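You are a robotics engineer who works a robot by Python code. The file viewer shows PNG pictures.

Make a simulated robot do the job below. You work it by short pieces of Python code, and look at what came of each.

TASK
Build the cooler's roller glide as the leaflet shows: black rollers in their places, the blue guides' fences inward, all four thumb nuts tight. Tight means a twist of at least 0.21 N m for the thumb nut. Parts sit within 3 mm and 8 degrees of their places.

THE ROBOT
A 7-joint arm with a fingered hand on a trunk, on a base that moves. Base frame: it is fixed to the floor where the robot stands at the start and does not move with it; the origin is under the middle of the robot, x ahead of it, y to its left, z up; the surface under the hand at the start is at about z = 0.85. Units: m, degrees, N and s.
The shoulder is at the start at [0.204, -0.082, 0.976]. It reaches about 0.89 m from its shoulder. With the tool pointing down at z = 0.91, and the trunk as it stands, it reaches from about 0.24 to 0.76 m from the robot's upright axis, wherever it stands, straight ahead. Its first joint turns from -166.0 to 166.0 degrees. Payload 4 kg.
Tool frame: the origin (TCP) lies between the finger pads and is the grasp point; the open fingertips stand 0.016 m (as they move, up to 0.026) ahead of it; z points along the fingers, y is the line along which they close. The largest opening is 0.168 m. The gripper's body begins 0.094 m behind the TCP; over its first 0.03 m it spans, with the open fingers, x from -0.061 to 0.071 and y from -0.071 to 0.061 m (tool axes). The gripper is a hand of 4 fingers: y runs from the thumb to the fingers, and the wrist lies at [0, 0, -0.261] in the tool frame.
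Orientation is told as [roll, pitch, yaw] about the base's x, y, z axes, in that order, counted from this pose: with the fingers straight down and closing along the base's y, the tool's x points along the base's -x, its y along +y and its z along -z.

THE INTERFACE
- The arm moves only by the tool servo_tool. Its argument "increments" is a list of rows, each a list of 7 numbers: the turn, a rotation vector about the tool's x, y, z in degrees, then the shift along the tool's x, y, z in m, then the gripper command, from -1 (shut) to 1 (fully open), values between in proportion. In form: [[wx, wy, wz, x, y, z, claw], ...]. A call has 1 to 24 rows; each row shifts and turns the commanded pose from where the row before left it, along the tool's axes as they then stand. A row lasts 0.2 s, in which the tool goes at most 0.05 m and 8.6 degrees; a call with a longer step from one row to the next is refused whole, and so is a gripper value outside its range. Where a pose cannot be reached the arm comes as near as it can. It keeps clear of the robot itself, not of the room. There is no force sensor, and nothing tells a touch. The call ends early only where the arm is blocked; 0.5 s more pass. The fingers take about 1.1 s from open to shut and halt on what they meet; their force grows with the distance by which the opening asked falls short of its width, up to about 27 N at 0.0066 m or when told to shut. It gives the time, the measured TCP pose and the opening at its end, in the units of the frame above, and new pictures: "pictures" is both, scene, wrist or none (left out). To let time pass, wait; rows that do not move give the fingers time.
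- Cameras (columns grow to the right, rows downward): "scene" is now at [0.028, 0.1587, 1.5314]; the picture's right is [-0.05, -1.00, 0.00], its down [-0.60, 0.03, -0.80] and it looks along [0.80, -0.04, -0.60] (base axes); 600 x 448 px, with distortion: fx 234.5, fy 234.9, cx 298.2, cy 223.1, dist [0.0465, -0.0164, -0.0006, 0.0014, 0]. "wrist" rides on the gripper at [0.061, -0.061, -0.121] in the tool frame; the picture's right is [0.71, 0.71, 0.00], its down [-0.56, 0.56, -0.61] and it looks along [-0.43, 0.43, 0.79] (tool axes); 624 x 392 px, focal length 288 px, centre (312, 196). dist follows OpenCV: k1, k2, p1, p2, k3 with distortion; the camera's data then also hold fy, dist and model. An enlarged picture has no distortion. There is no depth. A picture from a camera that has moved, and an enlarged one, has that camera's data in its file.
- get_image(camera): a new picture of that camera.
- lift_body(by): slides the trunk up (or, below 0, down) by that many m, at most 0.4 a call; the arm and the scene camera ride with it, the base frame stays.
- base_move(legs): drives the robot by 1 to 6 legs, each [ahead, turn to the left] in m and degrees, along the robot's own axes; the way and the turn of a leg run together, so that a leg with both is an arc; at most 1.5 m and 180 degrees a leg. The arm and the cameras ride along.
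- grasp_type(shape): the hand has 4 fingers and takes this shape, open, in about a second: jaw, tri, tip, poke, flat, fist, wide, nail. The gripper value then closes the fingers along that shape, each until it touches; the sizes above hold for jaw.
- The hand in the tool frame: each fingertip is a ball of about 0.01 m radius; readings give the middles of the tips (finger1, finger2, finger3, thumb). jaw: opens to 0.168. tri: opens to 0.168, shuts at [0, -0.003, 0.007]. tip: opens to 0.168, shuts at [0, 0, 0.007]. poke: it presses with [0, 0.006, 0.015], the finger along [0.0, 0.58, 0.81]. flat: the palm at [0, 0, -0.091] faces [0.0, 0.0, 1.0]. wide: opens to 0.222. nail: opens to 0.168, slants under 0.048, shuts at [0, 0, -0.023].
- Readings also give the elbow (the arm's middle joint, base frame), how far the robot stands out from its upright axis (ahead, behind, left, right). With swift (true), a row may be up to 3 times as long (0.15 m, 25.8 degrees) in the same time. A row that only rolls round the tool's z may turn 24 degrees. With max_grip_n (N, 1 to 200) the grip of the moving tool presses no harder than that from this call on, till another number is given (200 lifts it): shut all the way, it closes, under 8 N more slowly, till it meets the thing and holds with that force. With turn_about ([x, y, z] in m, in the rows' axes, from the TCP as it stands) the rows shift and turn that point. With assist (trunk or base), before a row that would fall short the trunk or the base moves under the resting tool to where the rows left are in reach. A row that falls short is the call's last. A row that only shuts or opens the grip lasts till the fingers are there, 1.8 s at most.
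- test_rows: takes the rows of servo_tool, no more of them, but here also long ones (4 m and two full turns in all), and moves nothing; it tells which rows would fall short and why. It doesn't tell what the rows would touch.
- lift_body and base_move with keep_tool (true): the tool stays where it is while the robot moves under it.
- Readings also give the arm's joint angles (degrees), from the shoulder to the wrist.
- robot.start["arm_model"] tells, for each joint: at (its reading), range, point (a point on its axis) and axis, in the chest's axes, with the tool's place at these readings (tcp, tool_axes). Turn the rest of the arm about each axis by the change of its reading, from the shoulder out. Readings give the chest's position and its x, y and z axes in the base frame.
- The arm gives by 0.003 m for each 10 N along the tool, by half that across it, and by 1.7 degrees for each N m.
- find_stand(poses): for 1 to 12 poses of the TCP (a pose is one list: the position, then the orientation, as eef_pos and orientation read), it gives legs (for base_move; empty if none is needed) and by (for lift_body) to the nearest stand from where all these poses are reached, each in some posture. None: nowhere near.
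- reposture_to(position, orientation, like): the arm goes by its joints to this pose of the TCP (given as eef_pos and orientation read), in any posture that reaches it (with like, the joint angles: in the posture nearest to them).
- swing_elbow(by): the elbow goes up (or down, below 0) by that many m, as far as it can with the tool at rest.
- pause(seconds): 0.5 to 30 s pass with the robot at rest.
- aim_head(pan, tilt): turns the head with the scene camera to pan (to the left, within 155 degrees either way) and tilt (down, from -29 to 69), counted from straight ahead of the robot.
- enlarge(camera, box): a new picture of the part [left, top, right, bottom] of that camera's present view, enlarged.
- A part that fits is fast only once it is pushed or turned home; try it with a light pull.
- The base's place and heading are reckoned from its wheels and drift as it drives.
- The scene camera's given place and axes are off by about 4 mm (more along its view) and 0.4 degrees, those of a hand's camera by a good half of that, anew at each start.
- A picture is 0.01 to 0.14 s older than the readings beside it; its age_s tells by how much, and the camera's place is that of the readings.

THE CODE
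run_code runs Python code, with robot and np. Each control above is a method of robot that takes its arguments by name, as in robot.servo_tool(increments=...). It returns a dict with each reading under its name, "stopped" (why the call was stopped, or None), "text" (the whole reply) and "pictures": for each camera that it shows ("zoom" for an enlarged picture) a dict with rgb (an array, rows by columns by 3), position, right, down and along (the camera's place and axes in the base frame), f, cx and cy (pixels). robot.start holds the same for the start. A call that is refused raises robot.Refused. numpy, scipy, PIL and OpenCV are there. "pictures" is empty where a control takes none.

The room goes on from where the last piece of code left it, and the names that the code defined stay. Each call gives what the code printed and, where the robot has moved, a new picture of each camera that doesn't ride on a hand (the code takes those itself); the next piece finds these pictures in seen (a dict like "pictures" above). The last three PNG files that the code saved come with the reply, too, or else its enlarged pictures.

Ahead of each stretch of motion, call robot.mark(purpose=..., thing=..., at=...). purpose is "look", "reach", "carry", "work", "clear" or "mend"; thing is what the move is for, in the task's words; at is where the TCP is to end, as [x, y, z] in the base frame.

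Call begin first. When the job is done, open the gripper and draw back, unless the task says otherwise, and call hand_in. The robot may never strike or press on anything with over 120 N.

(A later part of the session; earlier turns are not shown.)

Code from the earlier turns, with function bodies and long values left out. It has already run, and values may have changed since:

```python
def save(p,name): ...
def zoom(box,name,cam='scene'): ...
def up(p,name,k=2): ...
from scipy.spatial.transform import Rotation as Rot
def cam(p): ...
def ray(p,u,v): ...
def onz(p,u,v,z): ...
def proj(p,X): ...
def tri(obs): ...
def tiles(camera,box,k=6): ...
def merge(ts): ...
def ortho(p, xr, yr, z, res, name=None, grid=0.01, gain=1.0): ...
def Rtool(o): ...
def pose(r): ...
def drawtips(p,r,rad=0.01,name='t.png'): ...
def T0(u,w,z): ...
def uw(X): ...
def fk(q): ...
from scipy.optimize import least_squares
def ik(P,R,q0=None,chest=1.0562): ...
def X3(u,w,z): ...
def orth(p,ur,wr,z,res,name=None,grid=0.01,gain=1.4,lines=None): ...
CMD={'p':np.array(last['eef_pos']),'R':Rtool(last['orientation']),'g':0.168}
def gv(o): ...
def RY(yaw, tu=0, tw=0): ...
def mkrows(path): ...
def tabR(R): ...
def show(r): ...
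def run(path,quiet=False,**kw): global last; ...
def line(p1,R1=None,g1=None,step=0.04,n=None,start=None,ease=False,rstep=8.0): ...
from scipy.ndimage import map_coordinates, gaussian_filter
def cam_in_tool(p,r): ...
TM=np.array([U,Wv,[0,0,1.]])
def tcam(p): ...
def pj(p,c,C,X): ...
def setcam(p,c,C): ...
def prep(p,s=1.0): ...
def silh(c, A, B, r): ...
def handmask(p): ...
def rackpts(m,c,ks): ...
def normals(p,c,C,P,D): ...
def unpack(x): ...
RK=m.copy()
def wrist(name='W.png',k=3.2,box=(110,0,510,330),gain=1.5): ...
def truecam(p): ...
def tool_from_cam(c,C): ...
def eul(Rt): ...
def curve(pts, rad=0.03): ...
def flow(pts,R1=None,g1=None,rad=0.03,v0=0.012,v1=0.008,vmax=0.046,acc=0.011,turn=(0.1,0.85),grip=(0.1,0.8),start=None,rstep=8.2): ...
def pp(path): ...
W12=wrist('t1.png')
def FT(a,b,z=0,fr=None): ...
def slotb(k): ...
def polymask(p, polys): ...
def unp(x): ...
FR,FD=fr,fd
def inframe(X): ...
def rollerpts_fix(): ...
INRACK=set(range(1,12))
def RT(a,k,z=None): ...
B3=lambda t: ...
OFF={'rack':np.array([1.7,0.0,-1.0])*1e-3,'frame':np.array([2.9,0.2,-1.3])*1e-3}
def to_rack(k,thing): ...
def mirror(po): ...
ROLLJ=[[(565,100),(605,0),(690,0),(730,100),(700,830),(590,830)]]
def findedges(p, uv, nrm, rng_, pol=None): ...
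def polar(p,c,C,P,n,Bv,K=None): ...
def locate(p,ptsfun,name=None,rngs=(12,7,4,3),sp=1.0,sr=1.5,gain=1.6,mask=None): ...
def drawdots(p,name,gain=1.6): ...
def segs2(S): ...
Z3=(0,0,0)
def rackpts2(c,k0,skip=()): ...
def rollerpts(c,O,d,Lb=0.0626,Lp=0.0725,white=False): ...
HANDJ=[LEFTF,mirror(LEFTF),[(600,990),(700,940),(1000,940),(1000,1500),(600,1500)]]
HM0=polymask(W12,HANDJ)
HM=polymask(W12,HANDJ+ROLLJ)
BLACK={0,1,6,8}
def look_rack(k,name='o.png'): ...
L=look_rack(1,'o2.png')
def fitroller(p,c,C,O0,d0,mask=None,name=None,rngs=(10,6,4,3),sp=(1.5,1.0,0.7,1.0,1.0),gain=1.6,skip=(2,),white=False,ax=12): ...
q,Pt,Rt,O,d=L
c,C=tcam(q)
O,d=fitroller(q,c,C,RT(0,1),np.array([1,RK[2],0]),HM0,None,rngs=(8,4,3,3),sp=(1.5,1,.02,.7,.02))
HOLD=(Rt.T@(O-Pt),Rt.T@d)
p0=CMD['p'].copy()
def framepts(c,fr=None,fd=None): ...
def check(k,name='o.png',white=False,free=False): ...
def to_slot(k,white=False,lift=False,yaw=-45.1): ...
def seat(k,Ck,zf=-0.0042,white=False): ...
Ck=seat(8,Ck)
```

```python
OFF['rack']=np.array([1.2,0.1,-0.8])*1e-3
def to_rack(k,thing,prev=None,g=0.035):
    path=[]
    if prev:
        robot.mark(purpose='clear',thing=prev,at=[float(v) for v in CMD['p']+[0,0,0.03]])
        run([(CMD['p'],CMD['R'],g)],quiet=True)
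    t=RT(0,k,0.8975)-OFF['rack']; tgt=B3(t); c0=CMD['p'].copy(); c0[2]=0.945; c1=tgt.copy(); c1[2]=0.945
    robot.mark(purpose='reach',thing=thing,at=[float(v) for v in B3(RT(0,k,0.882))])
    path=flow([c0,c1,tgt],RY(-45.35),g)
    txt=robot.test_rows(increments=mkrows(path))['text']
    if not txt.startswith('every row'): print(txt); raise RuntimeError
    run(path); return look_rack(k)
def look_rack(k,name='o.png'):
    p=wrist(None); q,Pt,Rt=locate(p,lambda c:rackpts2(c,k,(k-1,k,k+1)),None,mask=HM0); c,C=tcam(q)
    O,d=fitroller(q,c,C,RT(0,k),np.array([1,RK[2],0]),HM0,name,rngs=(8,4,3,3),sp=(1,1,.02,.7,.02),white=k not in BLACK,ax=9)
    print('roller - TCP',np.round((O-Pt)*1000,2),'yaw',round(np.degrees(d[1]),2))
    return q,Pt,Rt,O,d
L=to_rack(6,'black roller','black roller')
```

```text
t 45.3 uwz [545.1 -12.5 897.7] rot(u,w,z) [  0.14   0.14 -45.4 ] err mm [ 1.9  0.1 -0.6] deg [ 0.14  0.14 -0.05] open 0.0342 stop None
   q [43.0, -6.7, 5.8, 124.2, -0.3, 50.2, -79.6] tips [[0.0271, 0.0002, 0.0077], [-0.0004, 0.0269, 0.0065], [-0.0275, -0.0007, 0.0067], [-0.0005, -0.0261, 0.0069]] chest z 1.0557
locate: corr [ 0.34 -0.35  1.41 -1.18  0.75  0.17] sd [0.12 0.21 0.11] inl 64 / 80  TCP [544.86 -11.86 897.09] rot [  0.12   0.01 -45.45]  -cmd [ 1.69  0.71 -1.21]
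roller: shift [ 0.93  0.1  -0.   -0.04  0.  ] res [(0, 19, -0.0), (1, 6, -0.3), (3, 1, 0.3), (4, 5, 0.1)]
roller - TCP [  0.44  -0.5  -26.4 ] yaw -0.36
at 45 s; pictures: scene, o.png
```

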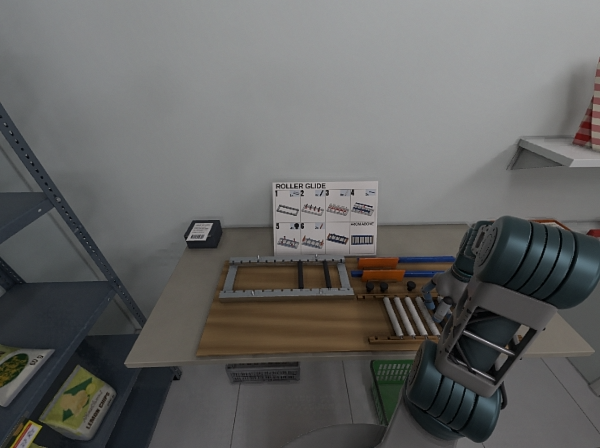

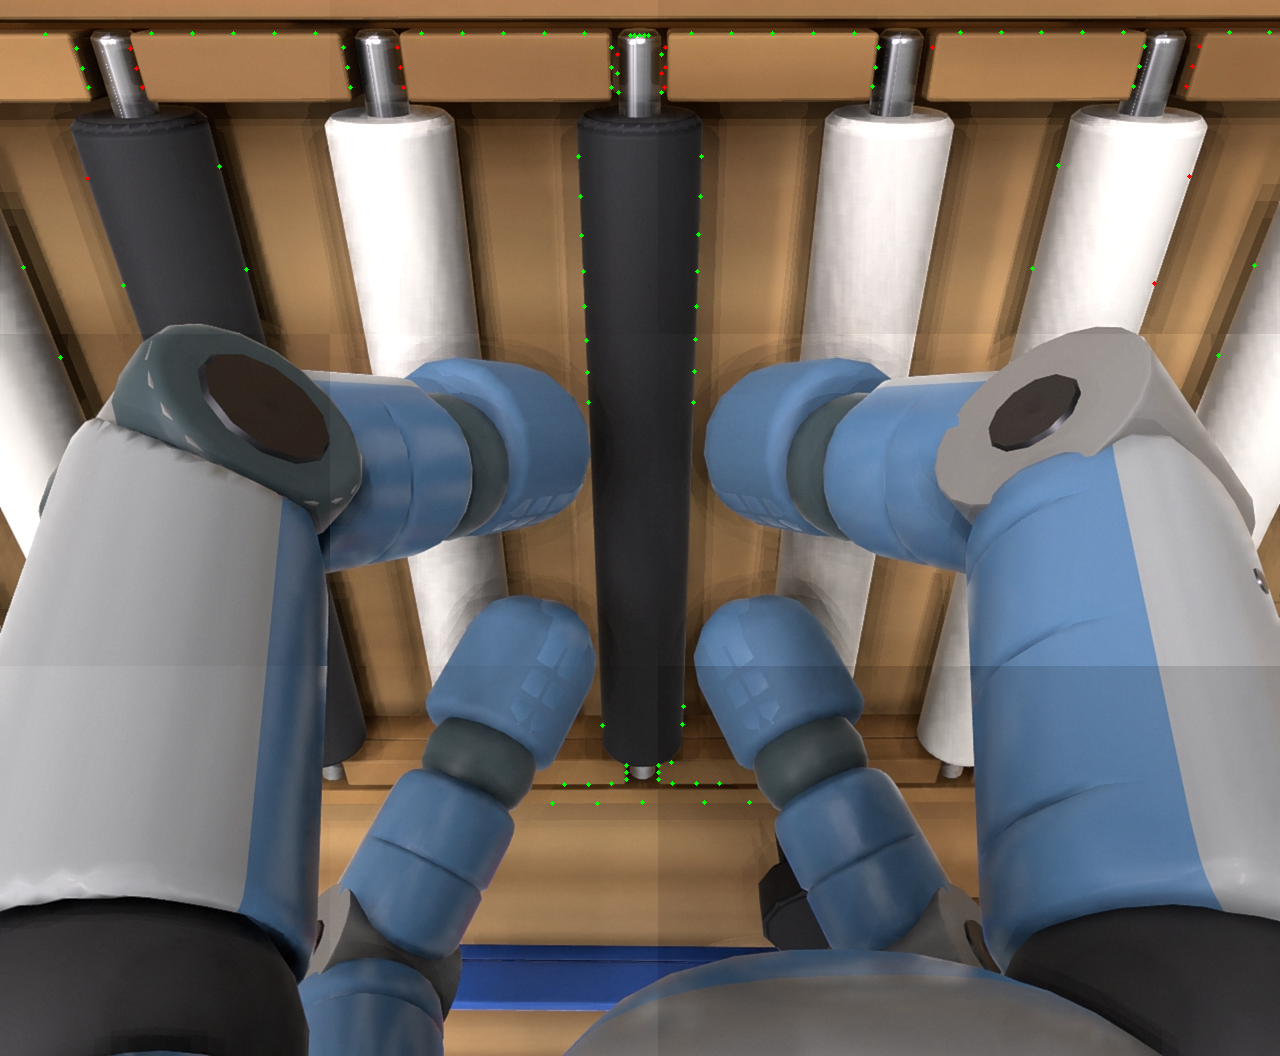

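```python
def pick(k,L,zt=0.8822,g=0.0318):
    global HOLD
    q,Pt,Rt,O,d=L
    p0=CMD['p']+B3([RT(0,k)[0]-Pt[0],O[1]-Pt[1],0]); zc=zt-(Pt[2]-CMD['p'][2])
    path=[(np.r_[p0[:2],z],CMD['R'],g) for z in (0.892,0.886,zc)]
    path.append((path[-1][0],CMD['R'],0.012))
    run(path,max_grip_n=10)
    L=look_rack(k); q,Pt,Rt,O,d=L; HOLD=(Rt.T@(O-Pt),Rt.T@d); return L
L=pick(6,L)
```

```text
t 46.9 uwz [544.4 -13.4 883.2] rot(u,w,z) [  0.07   0.07 -45.4 ] err mm [ 1.7 -0.3 -0.2] deg [ 0.07  0.07 -0.05] open 0.023 stop None
   q [43.2, -6.6, 7.5, 125.2, -0.2, 47.5, -79.8] tips [[0.0234, 0.0003, 0.0074], [0.0005, 0.0225, 0.0067], [-0.0216, 0.0002, 0.0072], [-0.0003, -0.0213, 0.007]] chest z 1.0558
locate: corr [-0.37  0.5   0.31 -0.94  0.73  1.41] sd [0.11 0.19 0.1 ] inl 56 / 74  TCP [544.26 -13.17 883.87] rot [  0.09   0.03 -45.43]  -cmd [ 1.57 -0.1   0.47]
roller: shift [ 0.28  0.31  0.   -0.55  0.  ] res [(0, 20, 0.1), (1, 5, -1.1), (3, 6, -0.3), (4, 5, 0.0)]
roller - TCP [  0.4    1.01 -13.18] yaw -0.82
at 47 s; pictures: scene, o.png
```

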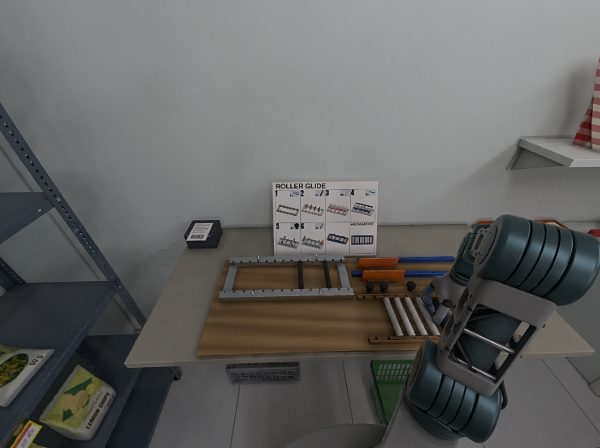

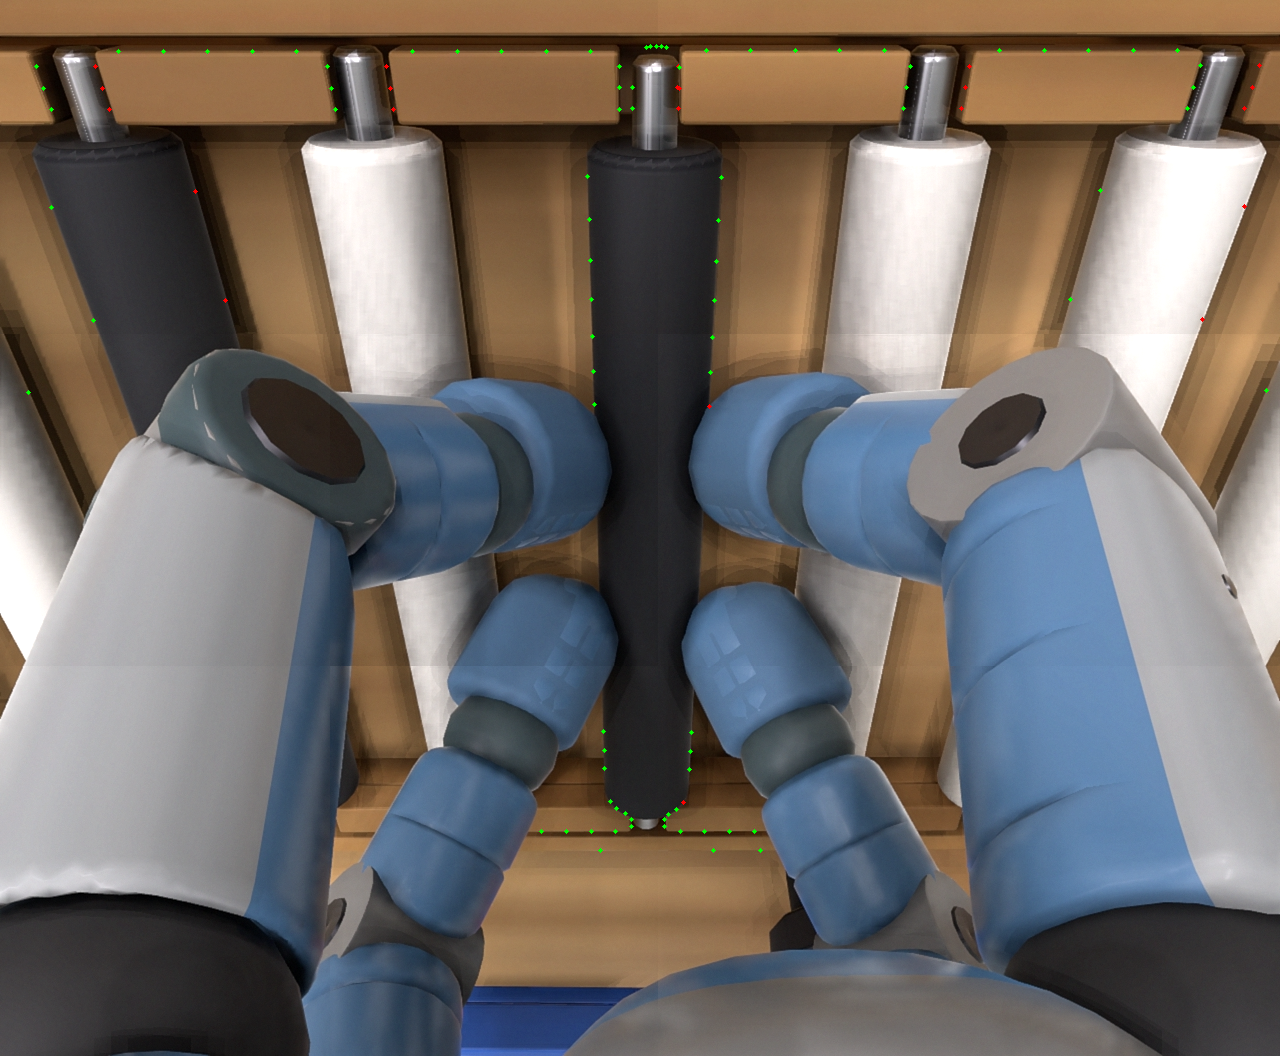

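```python
INRACK.discard(6)
robot.mark(purpose='carry',thing='black roller',at=[float(v) for v in B3(FT(0,slotb(5),0.007))])
p0=CMD['p'].copy()
r=run([(p0+[0,0,dz],CMD['R'],CMD['g']) for dz in (0.002,0.007,0.015,0.025)])
W17=wrist('t1.png')
```

```text
t 48.2 uwz [544.  -11.2 908. ] rot(u,w,z) [  0.07   0.07 -45.4 ] err mm [ 1.3  1.8 -0.4] deg [ 0.07  0.07 -0.05] open 0.0184 stop None
   q [43.1, -6.6, 4.2, 123.6, -0.2, 52.4, -79.7] tips [[0.0187, 0.0001, 0.0069], [-0.0014, 0.0187, 0.0053], [-0.0172, -0.0003, 0.0056], [-0.0002, -0.0173, 0.0062]] chest z 1.0557
at 48 s; pictures: scene, t1.png
```

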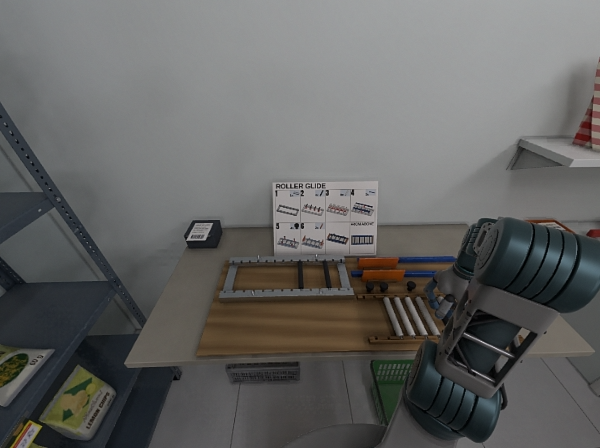

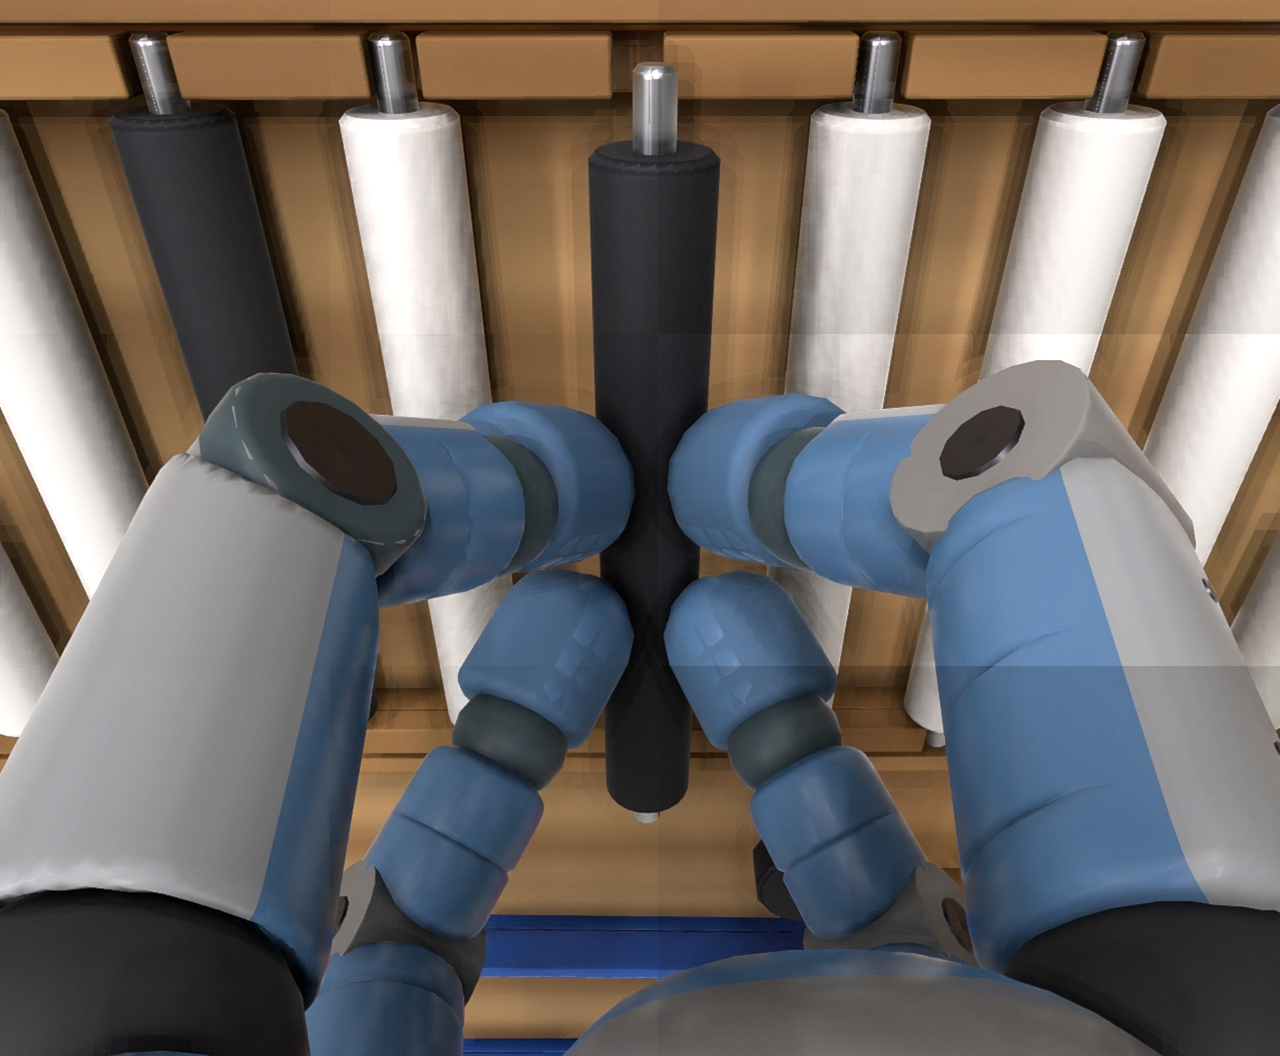

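```python
LEFTF=[(-900,1500),(-900,800),(30,500),(110,370),(190,320),(500,360),(610,400),(640,480),(640,700),(560,800),(490,960),(600,990),(650,950),(650,1500)]
HM0b=polymask(W12,[LEFTF,mirror(LEFTF),HANDJ[2]])
def inhand(p,white=False,name=None):
    c,C=truecam(p); Pt,Rt=tool_from_cam(c,C)
    O,d=fitroller(p,c,C,Pt+Rt@HOLD[0]-[0,0,.001],Rt@HOLD[1],HM0b,name,rngs=(10,8,5,3,3),sp=(2,1,3,1,.3),white=white,ax=14,skip=())
    print('in hand',np.round((O-Pt)*1000,2),d); return Rt.T@(O-Pt),Rt.T@d
h1=inhand(W17,name='o.png')
r=robot.pause(seconds=1.0); last=r; show(r)
W18=wrist(None); h2=inhand(W18,name='o2.png')
```

```text
roller: shift [-0.62  0.02 -0.44  0.08  0.32] res [(0, 14, -0.1), (1, 6, 0.1), (2, 2, -1.7), (3, 6, -0.2), (4, 4, -1.1)]
in hand [ -0.19   1.04 -14.62] [ 0.9999 -0.0137  0.0076]
t 49.2 uwz [544.1 -11.4 907.8] rot(u,w,z) [  0.14   0.14 -45.4 ] err mm [ 1.4  1.6 -0.6] deg [ 0.14  0.14 -0.05] open 0.0184 stop None
   q [43.1, -6.6, 4.2, 123.5, -0.3, 52.4, -79.7] tips [[0.0187, 0.0001, 0.0069], [-0.0014, 0.0187, 0.0053], [-0.0172, -0.0003, 0.0056], [-0.0002, -0.0173, 0.0062]] chest z 1.0557
roller: shift [-0.73  0.02 -0.31  0.09  0.28] res [(0, 14, -0.0), (1, 6, 0.1), (2, 3, 0.2), (3, 6, -0.2), (4, 4, -0.6)]
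in hand [ -0.3    1.04 -14.48] [ 0.9999 -0.0137  0.0065]
at 49 s; pictures: scene, o.png, o2.png
```

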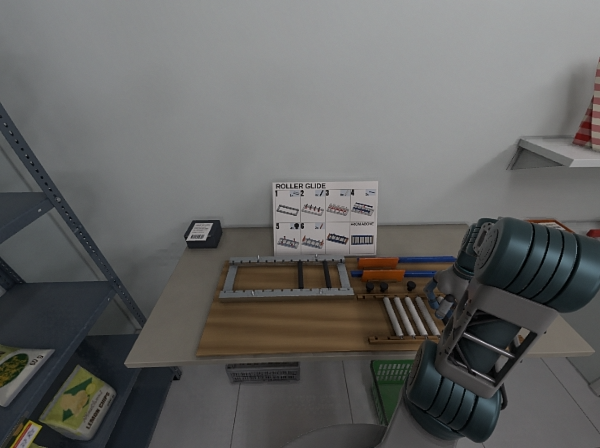

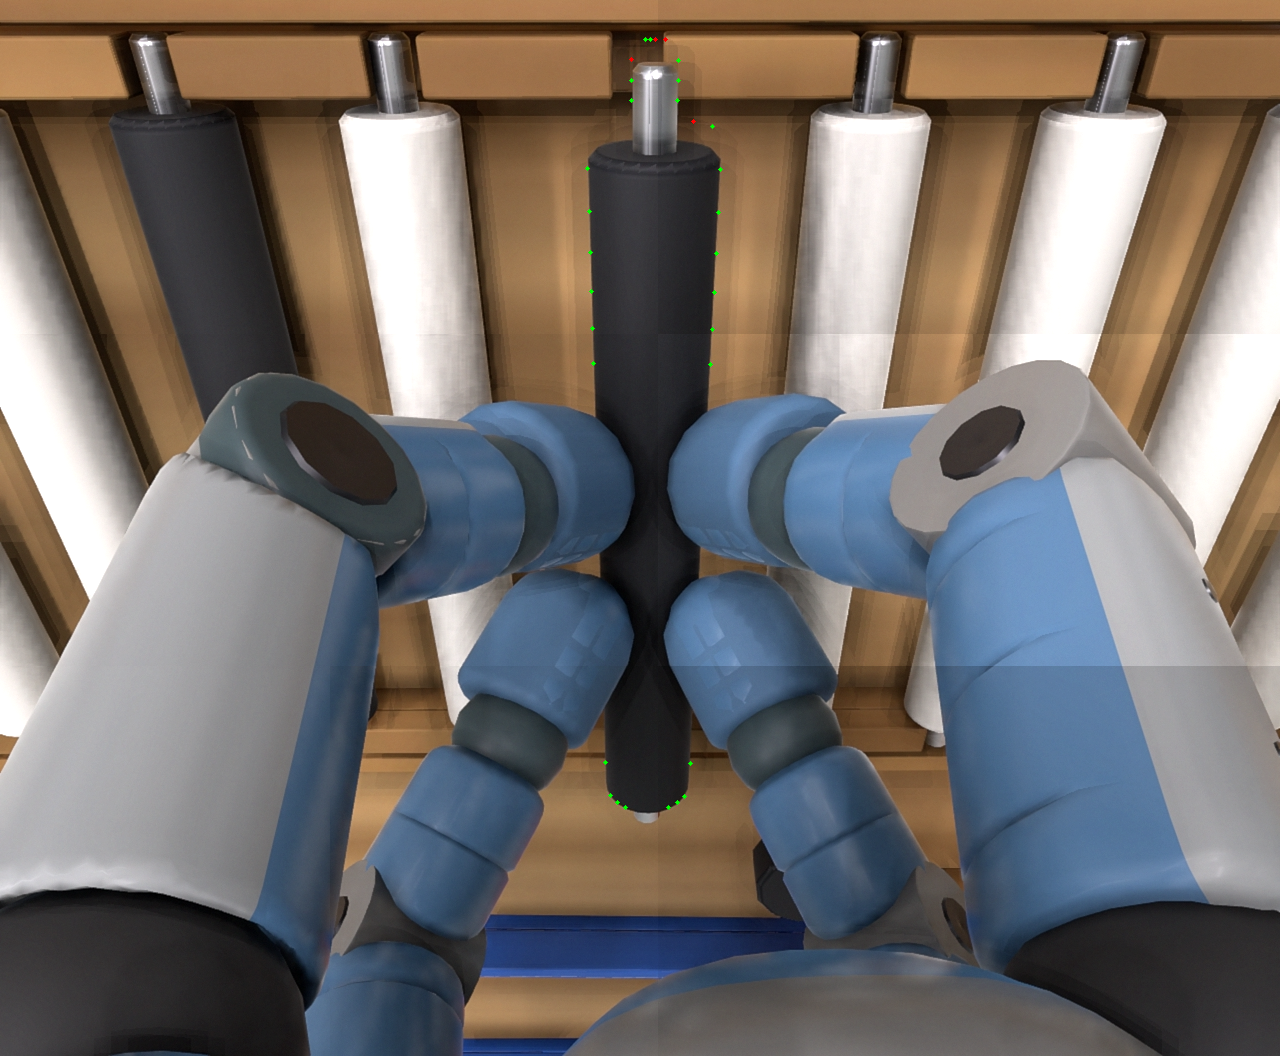

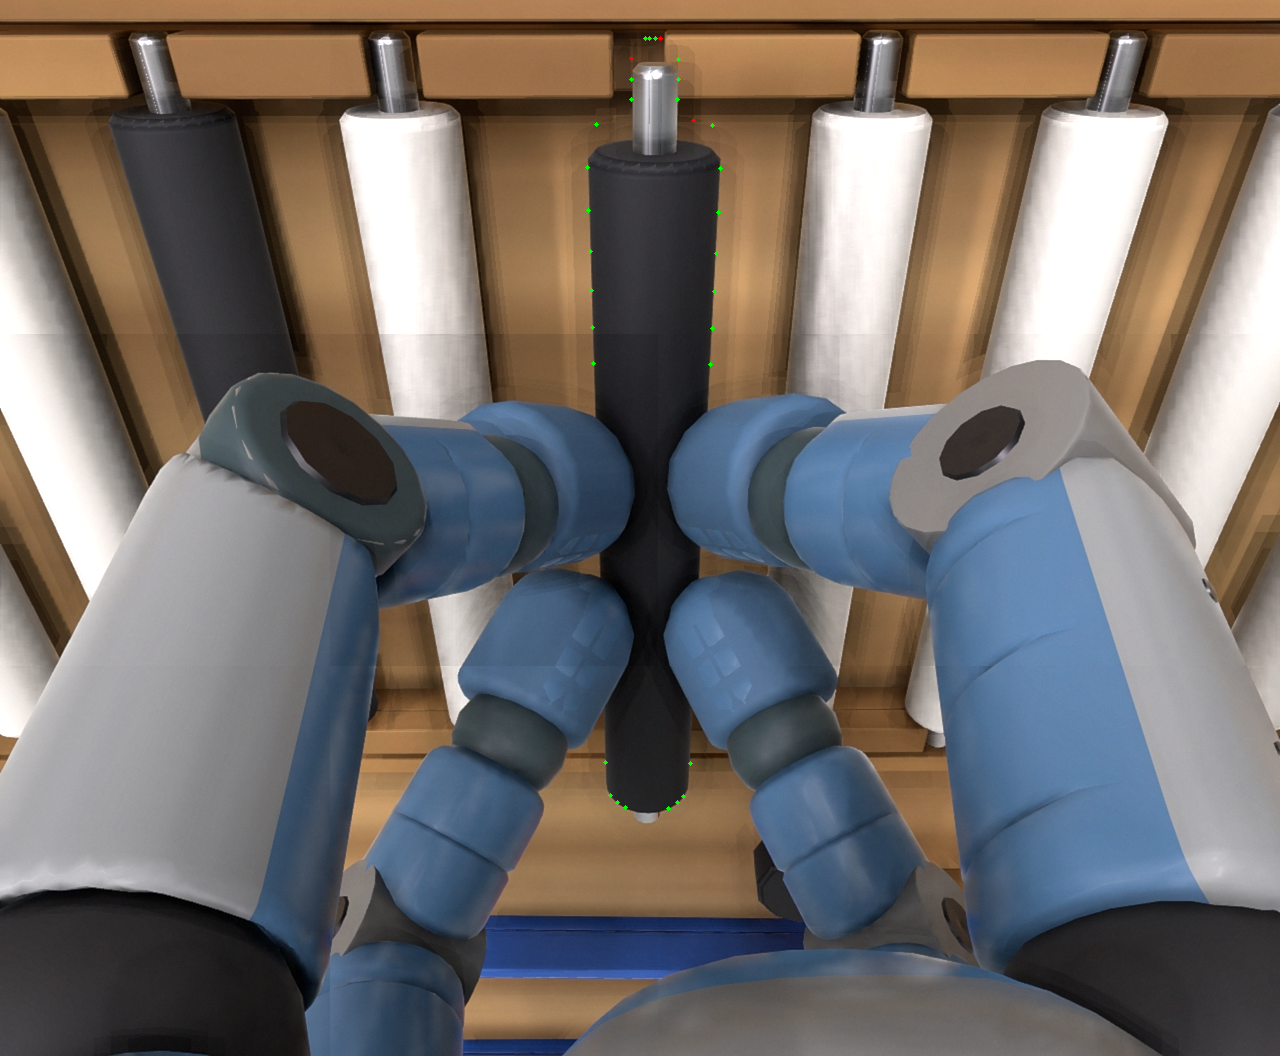

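```python
def gscore(p,c,C,O,d,mask,white):
    P,D,T,Bv=rollerpts(c,O,d,white=white); uv,n=normals(p,c,C,P,D); g=prep(p)
    ok=np.isin(T,(2,3,4))
    uv,n,T,P,Bv=uv[ok],n[ok],T[ok],P[ok],Bv[ok]; s=np.sign(polar(p,c,C,P,n,Bv))
    f=lambda Q:np.stack([map_coordinates(g[...,k],[Q[:,1],Q[:,0]],order=1,mode='nearest') for k in range(3)],-1)
    dd=(f(uv+n*1.5)-f(uv-n*1.5)).mean(1)*s
    return np.clip(dd,-.1,.35)@np.where(T==4,0.7,1.0)
def coarse(p,c,C,O0,d0,mask,white,ar=4,zr=(-4,1.1)):
    best=[]
    for z in np.arange(zr[0],zr[1],0.5):
        for a in np.arange(-ar,ar+.01,0.2):
            O=O0+d0*a*1e-3+[0,0,z*1e-3]; best.append((gscore(p,c,C,O,d0,mask,white),a,z))
    best.sort(reverse=True); s,a,z=best[0]; print('coarse',np.round(best[0],2)); return O0+d0*a*1e-3+[0,0,z*1e-3]
def inhand(p,c,C,white=False,name=None,zr=(-4,1.1)):
    Pt,Rt=tool_from_cam(c,C); d0=Rt@HOLD[1]; O0=Pt+Rt@HOLD[0]
    O1,d1=fitroller(p,c,C,O0,d0,HM0b,None,rngs=(8,4),sp=(.01,1,.01,1,.01),white=white,ax=0,skip=(2,3,4))
    O1=coarse(p,c,C,O1,d1,HM0b,white,zr=zr)
    O,d=fitroller(p,c,C,O1,d1,HM0b,name,rngs=(3,2.5,2.5),sp=(.5,.5,.5,.5,.1),white=white,ax=0,skip=())
    print('in hand',np.round((O-Pt)*1000,2),np.round(d,4)); return O,d,(Rt.T@(O-Pt),Rt.T@d)
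O,d,h=inhand(W18,*truecam(W18),name='o2.png')
HOLD=h
HM=polymask(W12,[LEFTF,mirror(LEFTF),HANDJ[2]]+ROLLJ)
def check(k,name='o.png',white=False,free=False):
    global HOLD
    p=wrist(None); q,Pt,Rt=locate(p,framepts,None,mask=HM); c,C=tcam(q)
    O,d,HOLD=inhand(q,c,C,white,name,zr=(-3,1.1) if not free else (-1,3.1))
    sl=np.array([0,slotb(k),0]); e=inframe(O)-sl; n_,f_=inframe(O-d*.07)-sl,inframe(O+d*.07)-sl
    print('roller vs slot (a,b,z)',np.round(e*1000,2),'near b,z',np.round(n_[1:]*1000,2),'far b,z',np.round(f_[1:]*1000,2))
    return q,Pt,e,np.degrees((f_[1]-n_[1])/.14)
OFF['frame']=np.array([2.9,0.6,-1.2])*1e-3
```

```text
roller: shift [ 0.    0.09 -0.    0.16  0.  ] res [(0, 16, 0.7), (1, 5, 0.3)]
coarse [ 4.71  2.4  -3.5 ]
roller: shift [ 0.03 -0.06 -0.06 -0.12 -0.01] res [(0, 16, 0.1), (1, 6, -0.1), (2, 8, -0.3), (3, 6, 0.0), (4, 3, 0.7)]
in hand [  2.86   1.03 -16.73] [ 0.9999 -0.0143  0.0018]
at 49 s; pictures: o2.png
```

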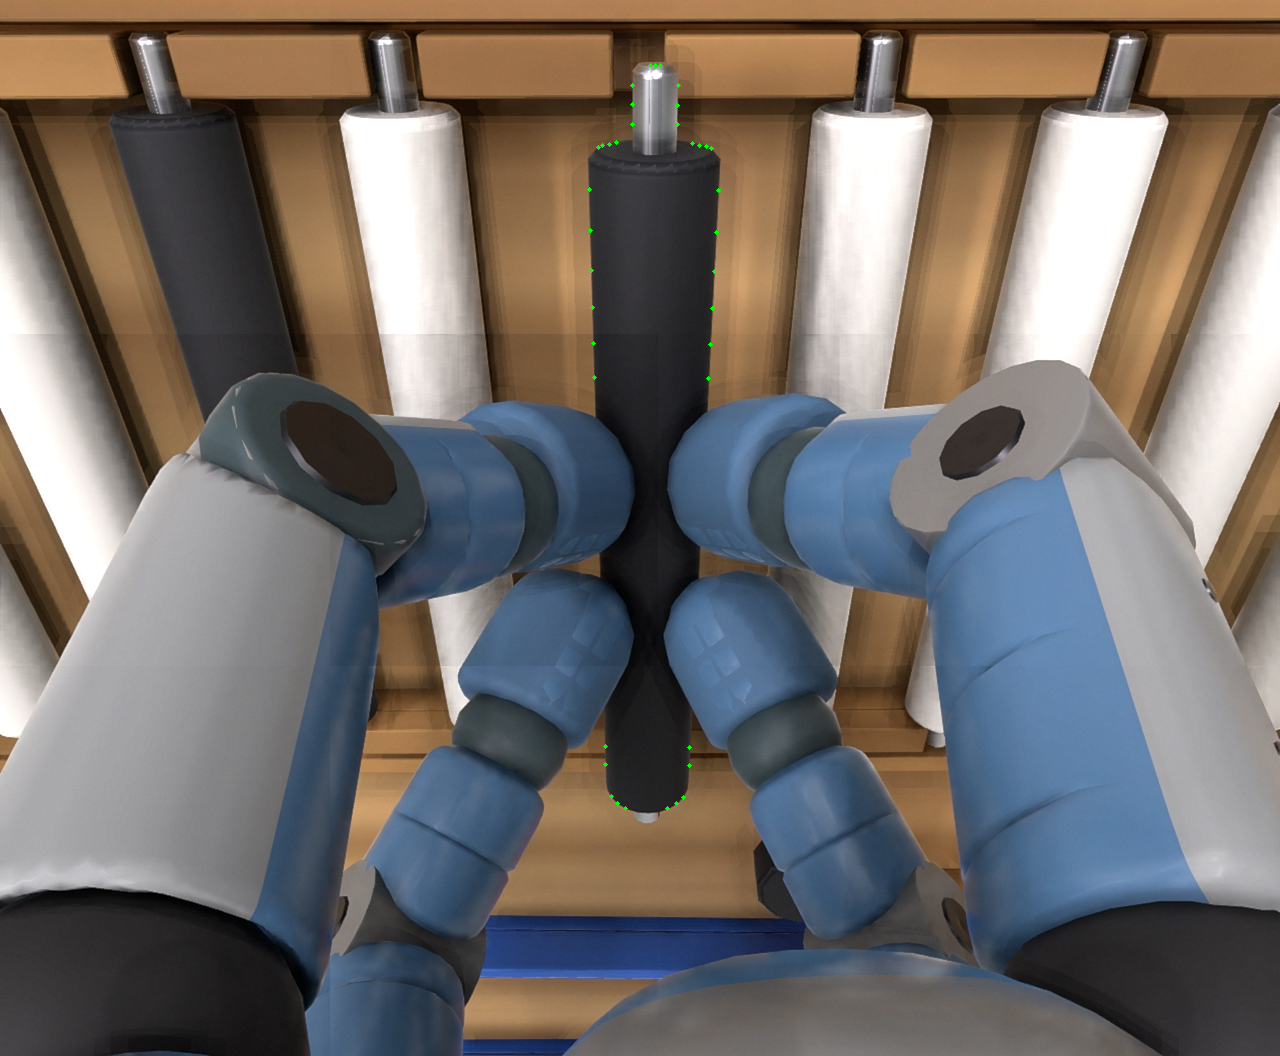

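```python
def to_slot(k,white=False,lift=False):
    R1=RY(-45.0); d=(TM@R1)@HOLD[1]; R1=RY(-45.0+np.degrees(FR[2]-d[1])-0.05)
    t=FT(0,slotb(k),0.0068)-(TM@R1)@HOLD[0]-OFF['frame']; tgt=B3(t)
    c0=CMD['p'].copy(); c0[2]=0.944; c1=tgt.copy(); c1[2]=0.944
    path=[]
    if lift: path=[(CMD['p']+[0,0,dz],CMD['R'],CMD['g']) for dz in (0.002,0.007)]
    path+=flow([c0,c1,tgt],R1,start=path[-1] if path else None,v0=0.012)
    txt=robot.test_rows(increments=mkrows(path))['text']
    if not txt.startswith('every row'): print(txt); raise RuntimeError
    run(path); return check(k,white=white)
Ck=to_slot(5)
```

```text
t 53.0 uwz [702.9 502.4 911.2] rot(u,w,z) [ -0.14   0.28 -45.  ] err mm [ 0.8 -0.  -0.1] deg [-0.14  0.28 -0.  ] open 0.0184 stop None
   q [-12.1, -14.1, 26.1, 92.2, -0.1, 61.8, -17.6] tips [[0.0187, 0.0001, 0.0069], [-0.0014, 0.0187, 0.0053], [-0.0172, -0.0003, 0.0056], [-0.0002, -0.0173, 0.0062]] chest z 1.0557
locate: corr [ 1.39  1.09  0.19  0.17 -0.74  1.27] sd [0.14 0.22 0.12] inl 69 / 72  TCP [704.95 502.98 910.39] rot [ -0.11   0.07 -45.06]  -cmd [ 2.91  0.54 -0.92]
roller: shift [-0.   -0.06  0.   -0.1  -0.  ] res [(0, 16, 0.0), (1, 6, -0.1)]
coarse [ 3.61 -2.6   1.  ]
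roller: shift [ 0.16 -0.    0.49 -0.01  0.05] res [(0, 14, 0.0), (1, 4, -0.2), (2, 6, -0.4), (3, 6, -0.4)]
in hand [  0.36   0.93 -15.25] [ 1.     -0.0091 -0.0002]
roller vs slot (a,b,z) [-2.45 -0.14  8.56] near b,z [0.12 8.57] far b,z [-0.41  8.55]
at 53 s; pictures: scene, o.png
```

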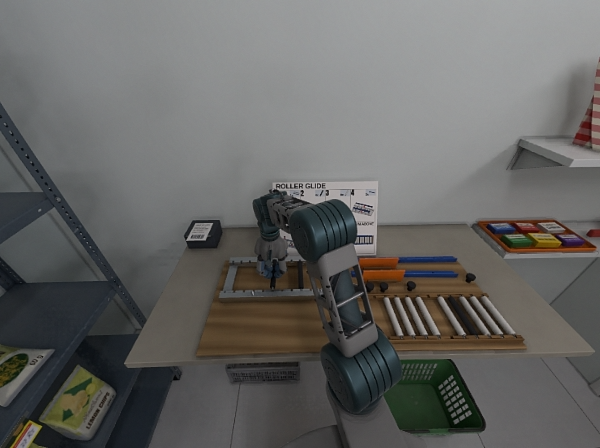

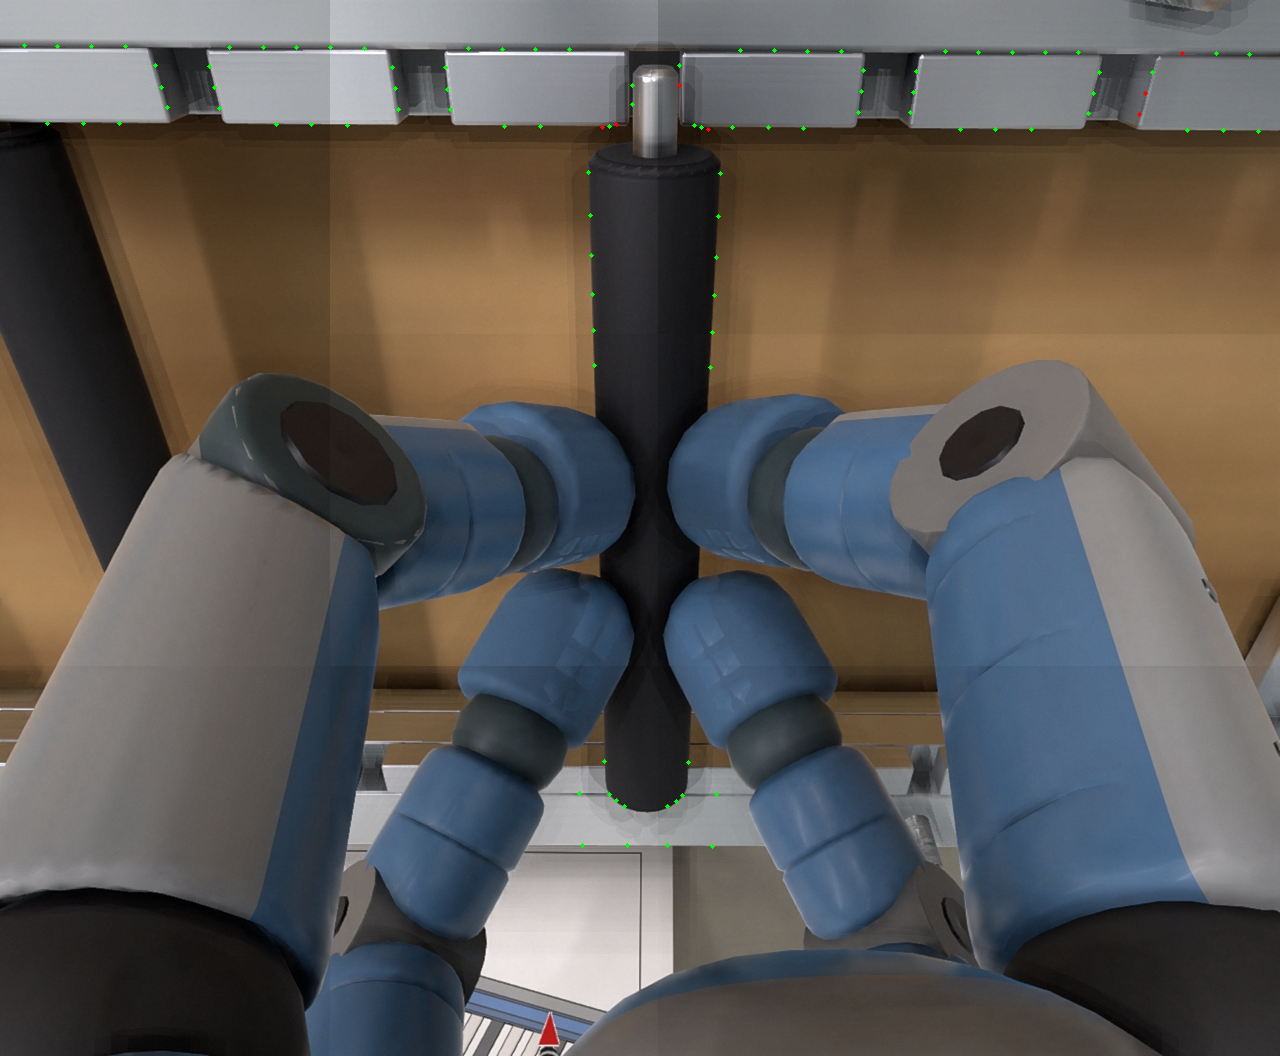

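```python
_fe=findedges
def findedges(p,uv,nrm,rng_,pol=None):
    e,ok,b=_fe(p,uv,nrm,rng_,pol)
    if pol is not None and (np.abs(pol)==4).any():
        j=np.abs(pol)==4
        if 'ch' not in p:
            g=prep(p); ch=gaussian_filter(g[...,0]-g[...,2],1.0); p['ch']={'g':np.stack([ch]*3,-1)*1.0,'f':p['f']}
        e[j],ok[j],b[j]=_fe(p['ch'],uv[j],nrm[j],rng_,np.sign(pol[j])*3)
    return e,ok,b
def gscore(p,c,C,O,d,mask,white):
    P,D,T,Bv=rollerpts(c,O,d,white=white); uv,n=normals(p,c,C,P,D); g=prep(p)
    ok=np.isin(T,(2,3,4)); uv,n,T,P,Bv=uv[ok],n[ok],T[ok],P[ok],Bv[ok]; s=np.sign(polar(p,c,C,P,n,Bv))
    f=lambda Q:np.stack([map_coordinates(g[...,k],[Q[:,1],Q[:,0]],order=1,mode='nearest') for k in range(3)],-1)
    dd=f(uv+n*1.5)-f(uv-n*1.5); lum=dd.mean(1)*s
    so=np.sign(polar(p,c,C,P,n,np.tile(-d,(len(P),1)))); chs=(dd[:,0]-dd[:,2])*so
    v=np.where(T==2,np.where(chs>0.03,np.clip(lum,0,.2)+np.clip(chs,0,.3),np.clip(chs,-.2,0)),np.clip(lum,-.1,.3))
    return v@np.where(T==4,0.5,1.0)
HOLD=h
Ck=check(5)
```

```text
locate: corr [ 1.39  1.09  0.18  0.17 -0.76  1.3 ] sd [0.14 0.22 0.12] inl 69 / 72  TCP [704.95 502.99 910.39] rot [ -0.11   0.07 -45.06]  -cmd [ 2.91  0.54 -0.93]
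roller: shift [-0.   -0.06  0.   -0.1  -0.  ] res [(0, 16, 0.0), (1, 6, -0.1)]
coarse [ 5.18  0.4  -0.5 ]
roller: shift [ 0.09  0.01 -0.16  0.01 -0.04] res [(0, 16, 0.0), (1, 5, 0.0), (2, 7, -0.2), (3, 6, 0.2), (4, 4, 0.2)]
in hand [  3.3    0.92 -17.4 ] [ 1.     -0.0087 -0.0015]
roller vs slot (a,b,z) [ 0.48 -0.14  6.41] near b,z [0.1  6.51] far b,z [-0.38  6.31]
at 53 s; pictures: o.png
```

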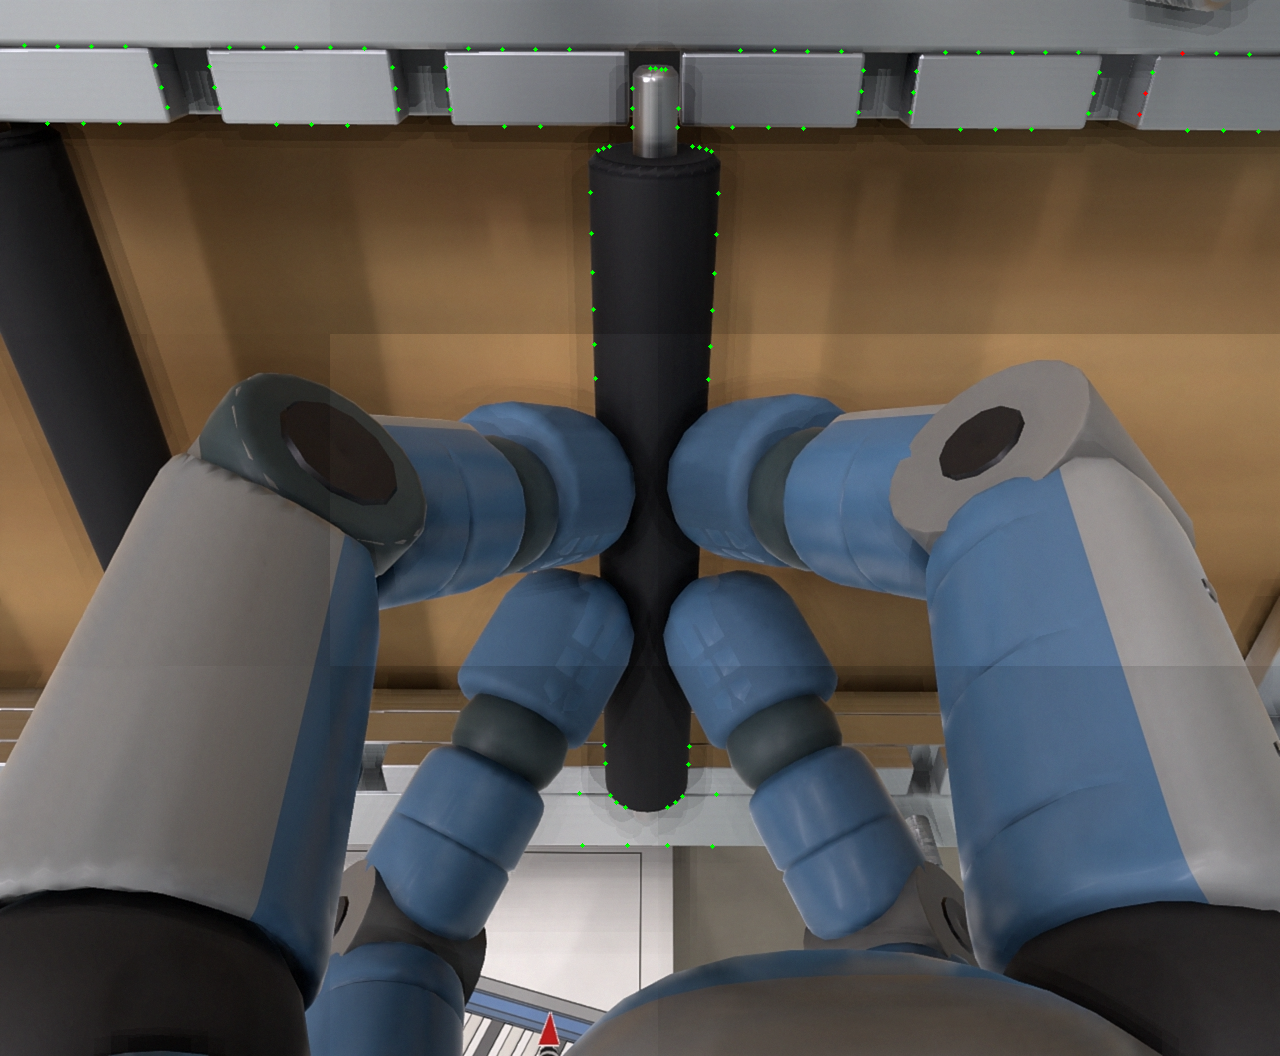

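```python
def seat(k,Ck,zf=-0.0042,white=False):
    q,Pt,e,yw=Ck
    p1=CMD['p']+B3([-(e[0]-0.0004),-e[1]*.7,0]); R1=Rot.from_rotvec([0,0,-np.radians(yw)]).as_matrix()@CMD['R']
    dz=zf-e[2]; path=[(p1+[0,0,z],R1,CMD['g']) for z in (-0.001,-0.001+(dz+.001)*.35,-0.001+(dz+.001)*.75,dz)]
    run(path); return check(k,white=white,free=True)
Ck=seat(5,Ck)
```

```text
t 54.1 uwz [701.7 502.7 901.2] rot(u,w,z) [  0.07   0.07 -45.  ] err mm [-0.3  0.1  0.5] deg [ 0.07  0.07 -0.2 ] open 0.0187 stop None
   q [-12.0, -14.3, 26.7, 93.5, 0.1, 59.8, -17.5] tips [[0.0187, 0.0001, 0.0069], [-0.0014, 0.0187, 0.0053], [-0.0172, -0.0003, 0.0056], [-0.0002, -0.0173, 0.0062]] chest z 1.0558
locate: corr [ 1.23 -0.32 -0.29  0.02 -0.51 -1.16] sd [0.1 0.2 0.1] inl 70 / 75  TCP [703.98 503.36 900.46] rot [ -0.06  -0.1  -45.02]  -cmd [ 2.02  0.82 -0.24]
roller: shift [-0.   -0.    0.   -0.28 -0.  ] res [(0, 15, 0.0), (1, 4, -0.6)]
coarse [ 2.43  0.4  -1.  ]
roller: shift [-0.03  0.07 -0.57 -0.02 -0.05] res [(0, 15, 0.0), (1, 5, 0.0), (2, 8, -0.8), (3, 6, 0.6), (4, 4, 0.3)]
in hand [  3.72   1.   -18.96] [ 0.9999 -0.0128  0.0007]
roller vs slot (a,b,z) [-0.07  0.31 -5.07] near b,z [ 0.84 -5.12] far b,z [-0.22 -5.02]
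at 54 s; pictures: scene, o.png
```

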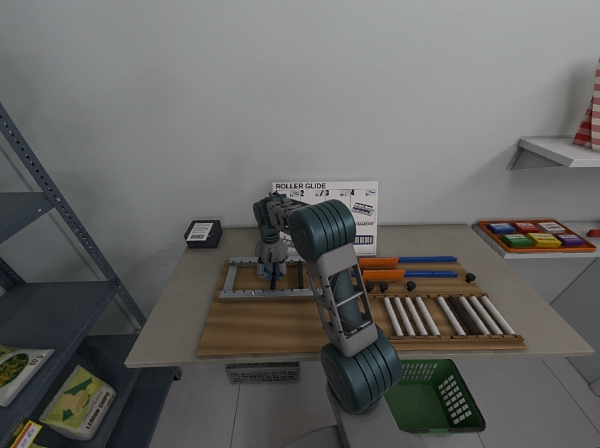

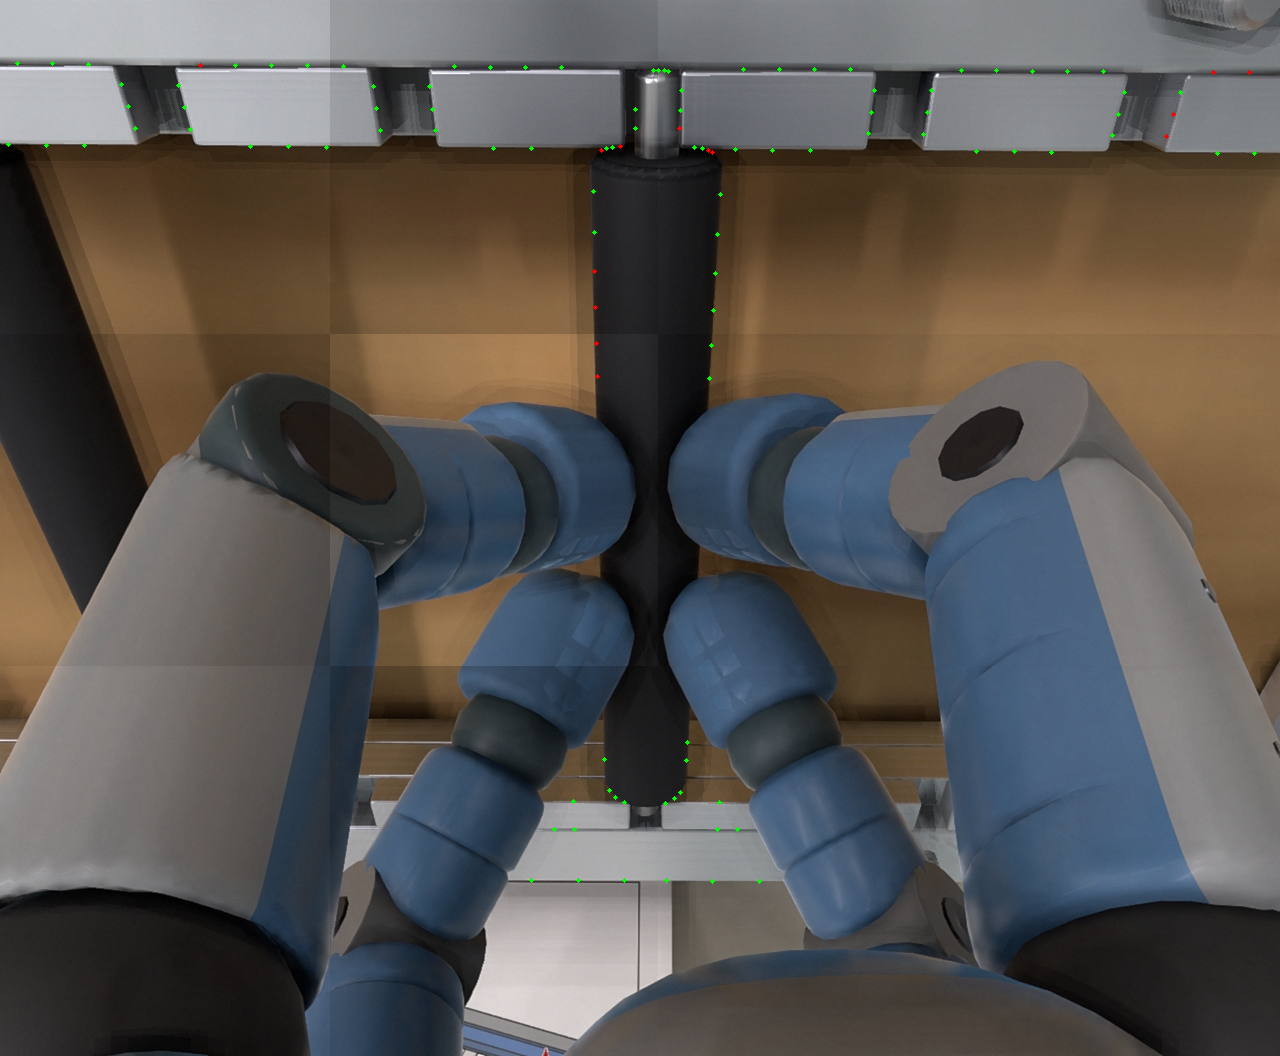

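```python
OFF['rack']=np.array([1.6,0.5,-1.1])*1e-3
L=to_rack(8,'black roller','black roller',g=0.031)
```

```text
t 59.4 uwz [544.2 -84.3 898. ] rot(u,w,z) [ -0.21   0.07 -45.3 ] err mm [ 1.8 -0.3 -0.6] deg [-0.21  0.07  0.05] open 0.0326 stop None
   q [47.6, -3.8, 14.0, 113.0, 0.3, 53.0, -87.4] tips [[0.0247, 0.0003, 0.0072], [-0.0001, 0.0253, 0.0069], [-0.0246, 0.0002, 0.0061], [0.0001, -0.0252, 0.0064]] chest z 1.0557
locate: corr [-0.01  1.    0.82 -0.19  0.8  -0.34] sd [0.14 0.2  0.11] inl 56 / 74  TCP [542.95 -83.75 898.26] rot [ -0.22   0.11 -45.38]  -cmd [ 0.58  0.23 -0.34]
roller: shift [ 1.11  0.07 -0.   -0.11  0.  ] res [(0, 18, 0.0), (1, 6, -0.2), (4, 5, 0.1)]
roller - TCP [  2.13   0.34 -27.57] yaw -0.42
at 59 s; pictures: scene, o.png
```

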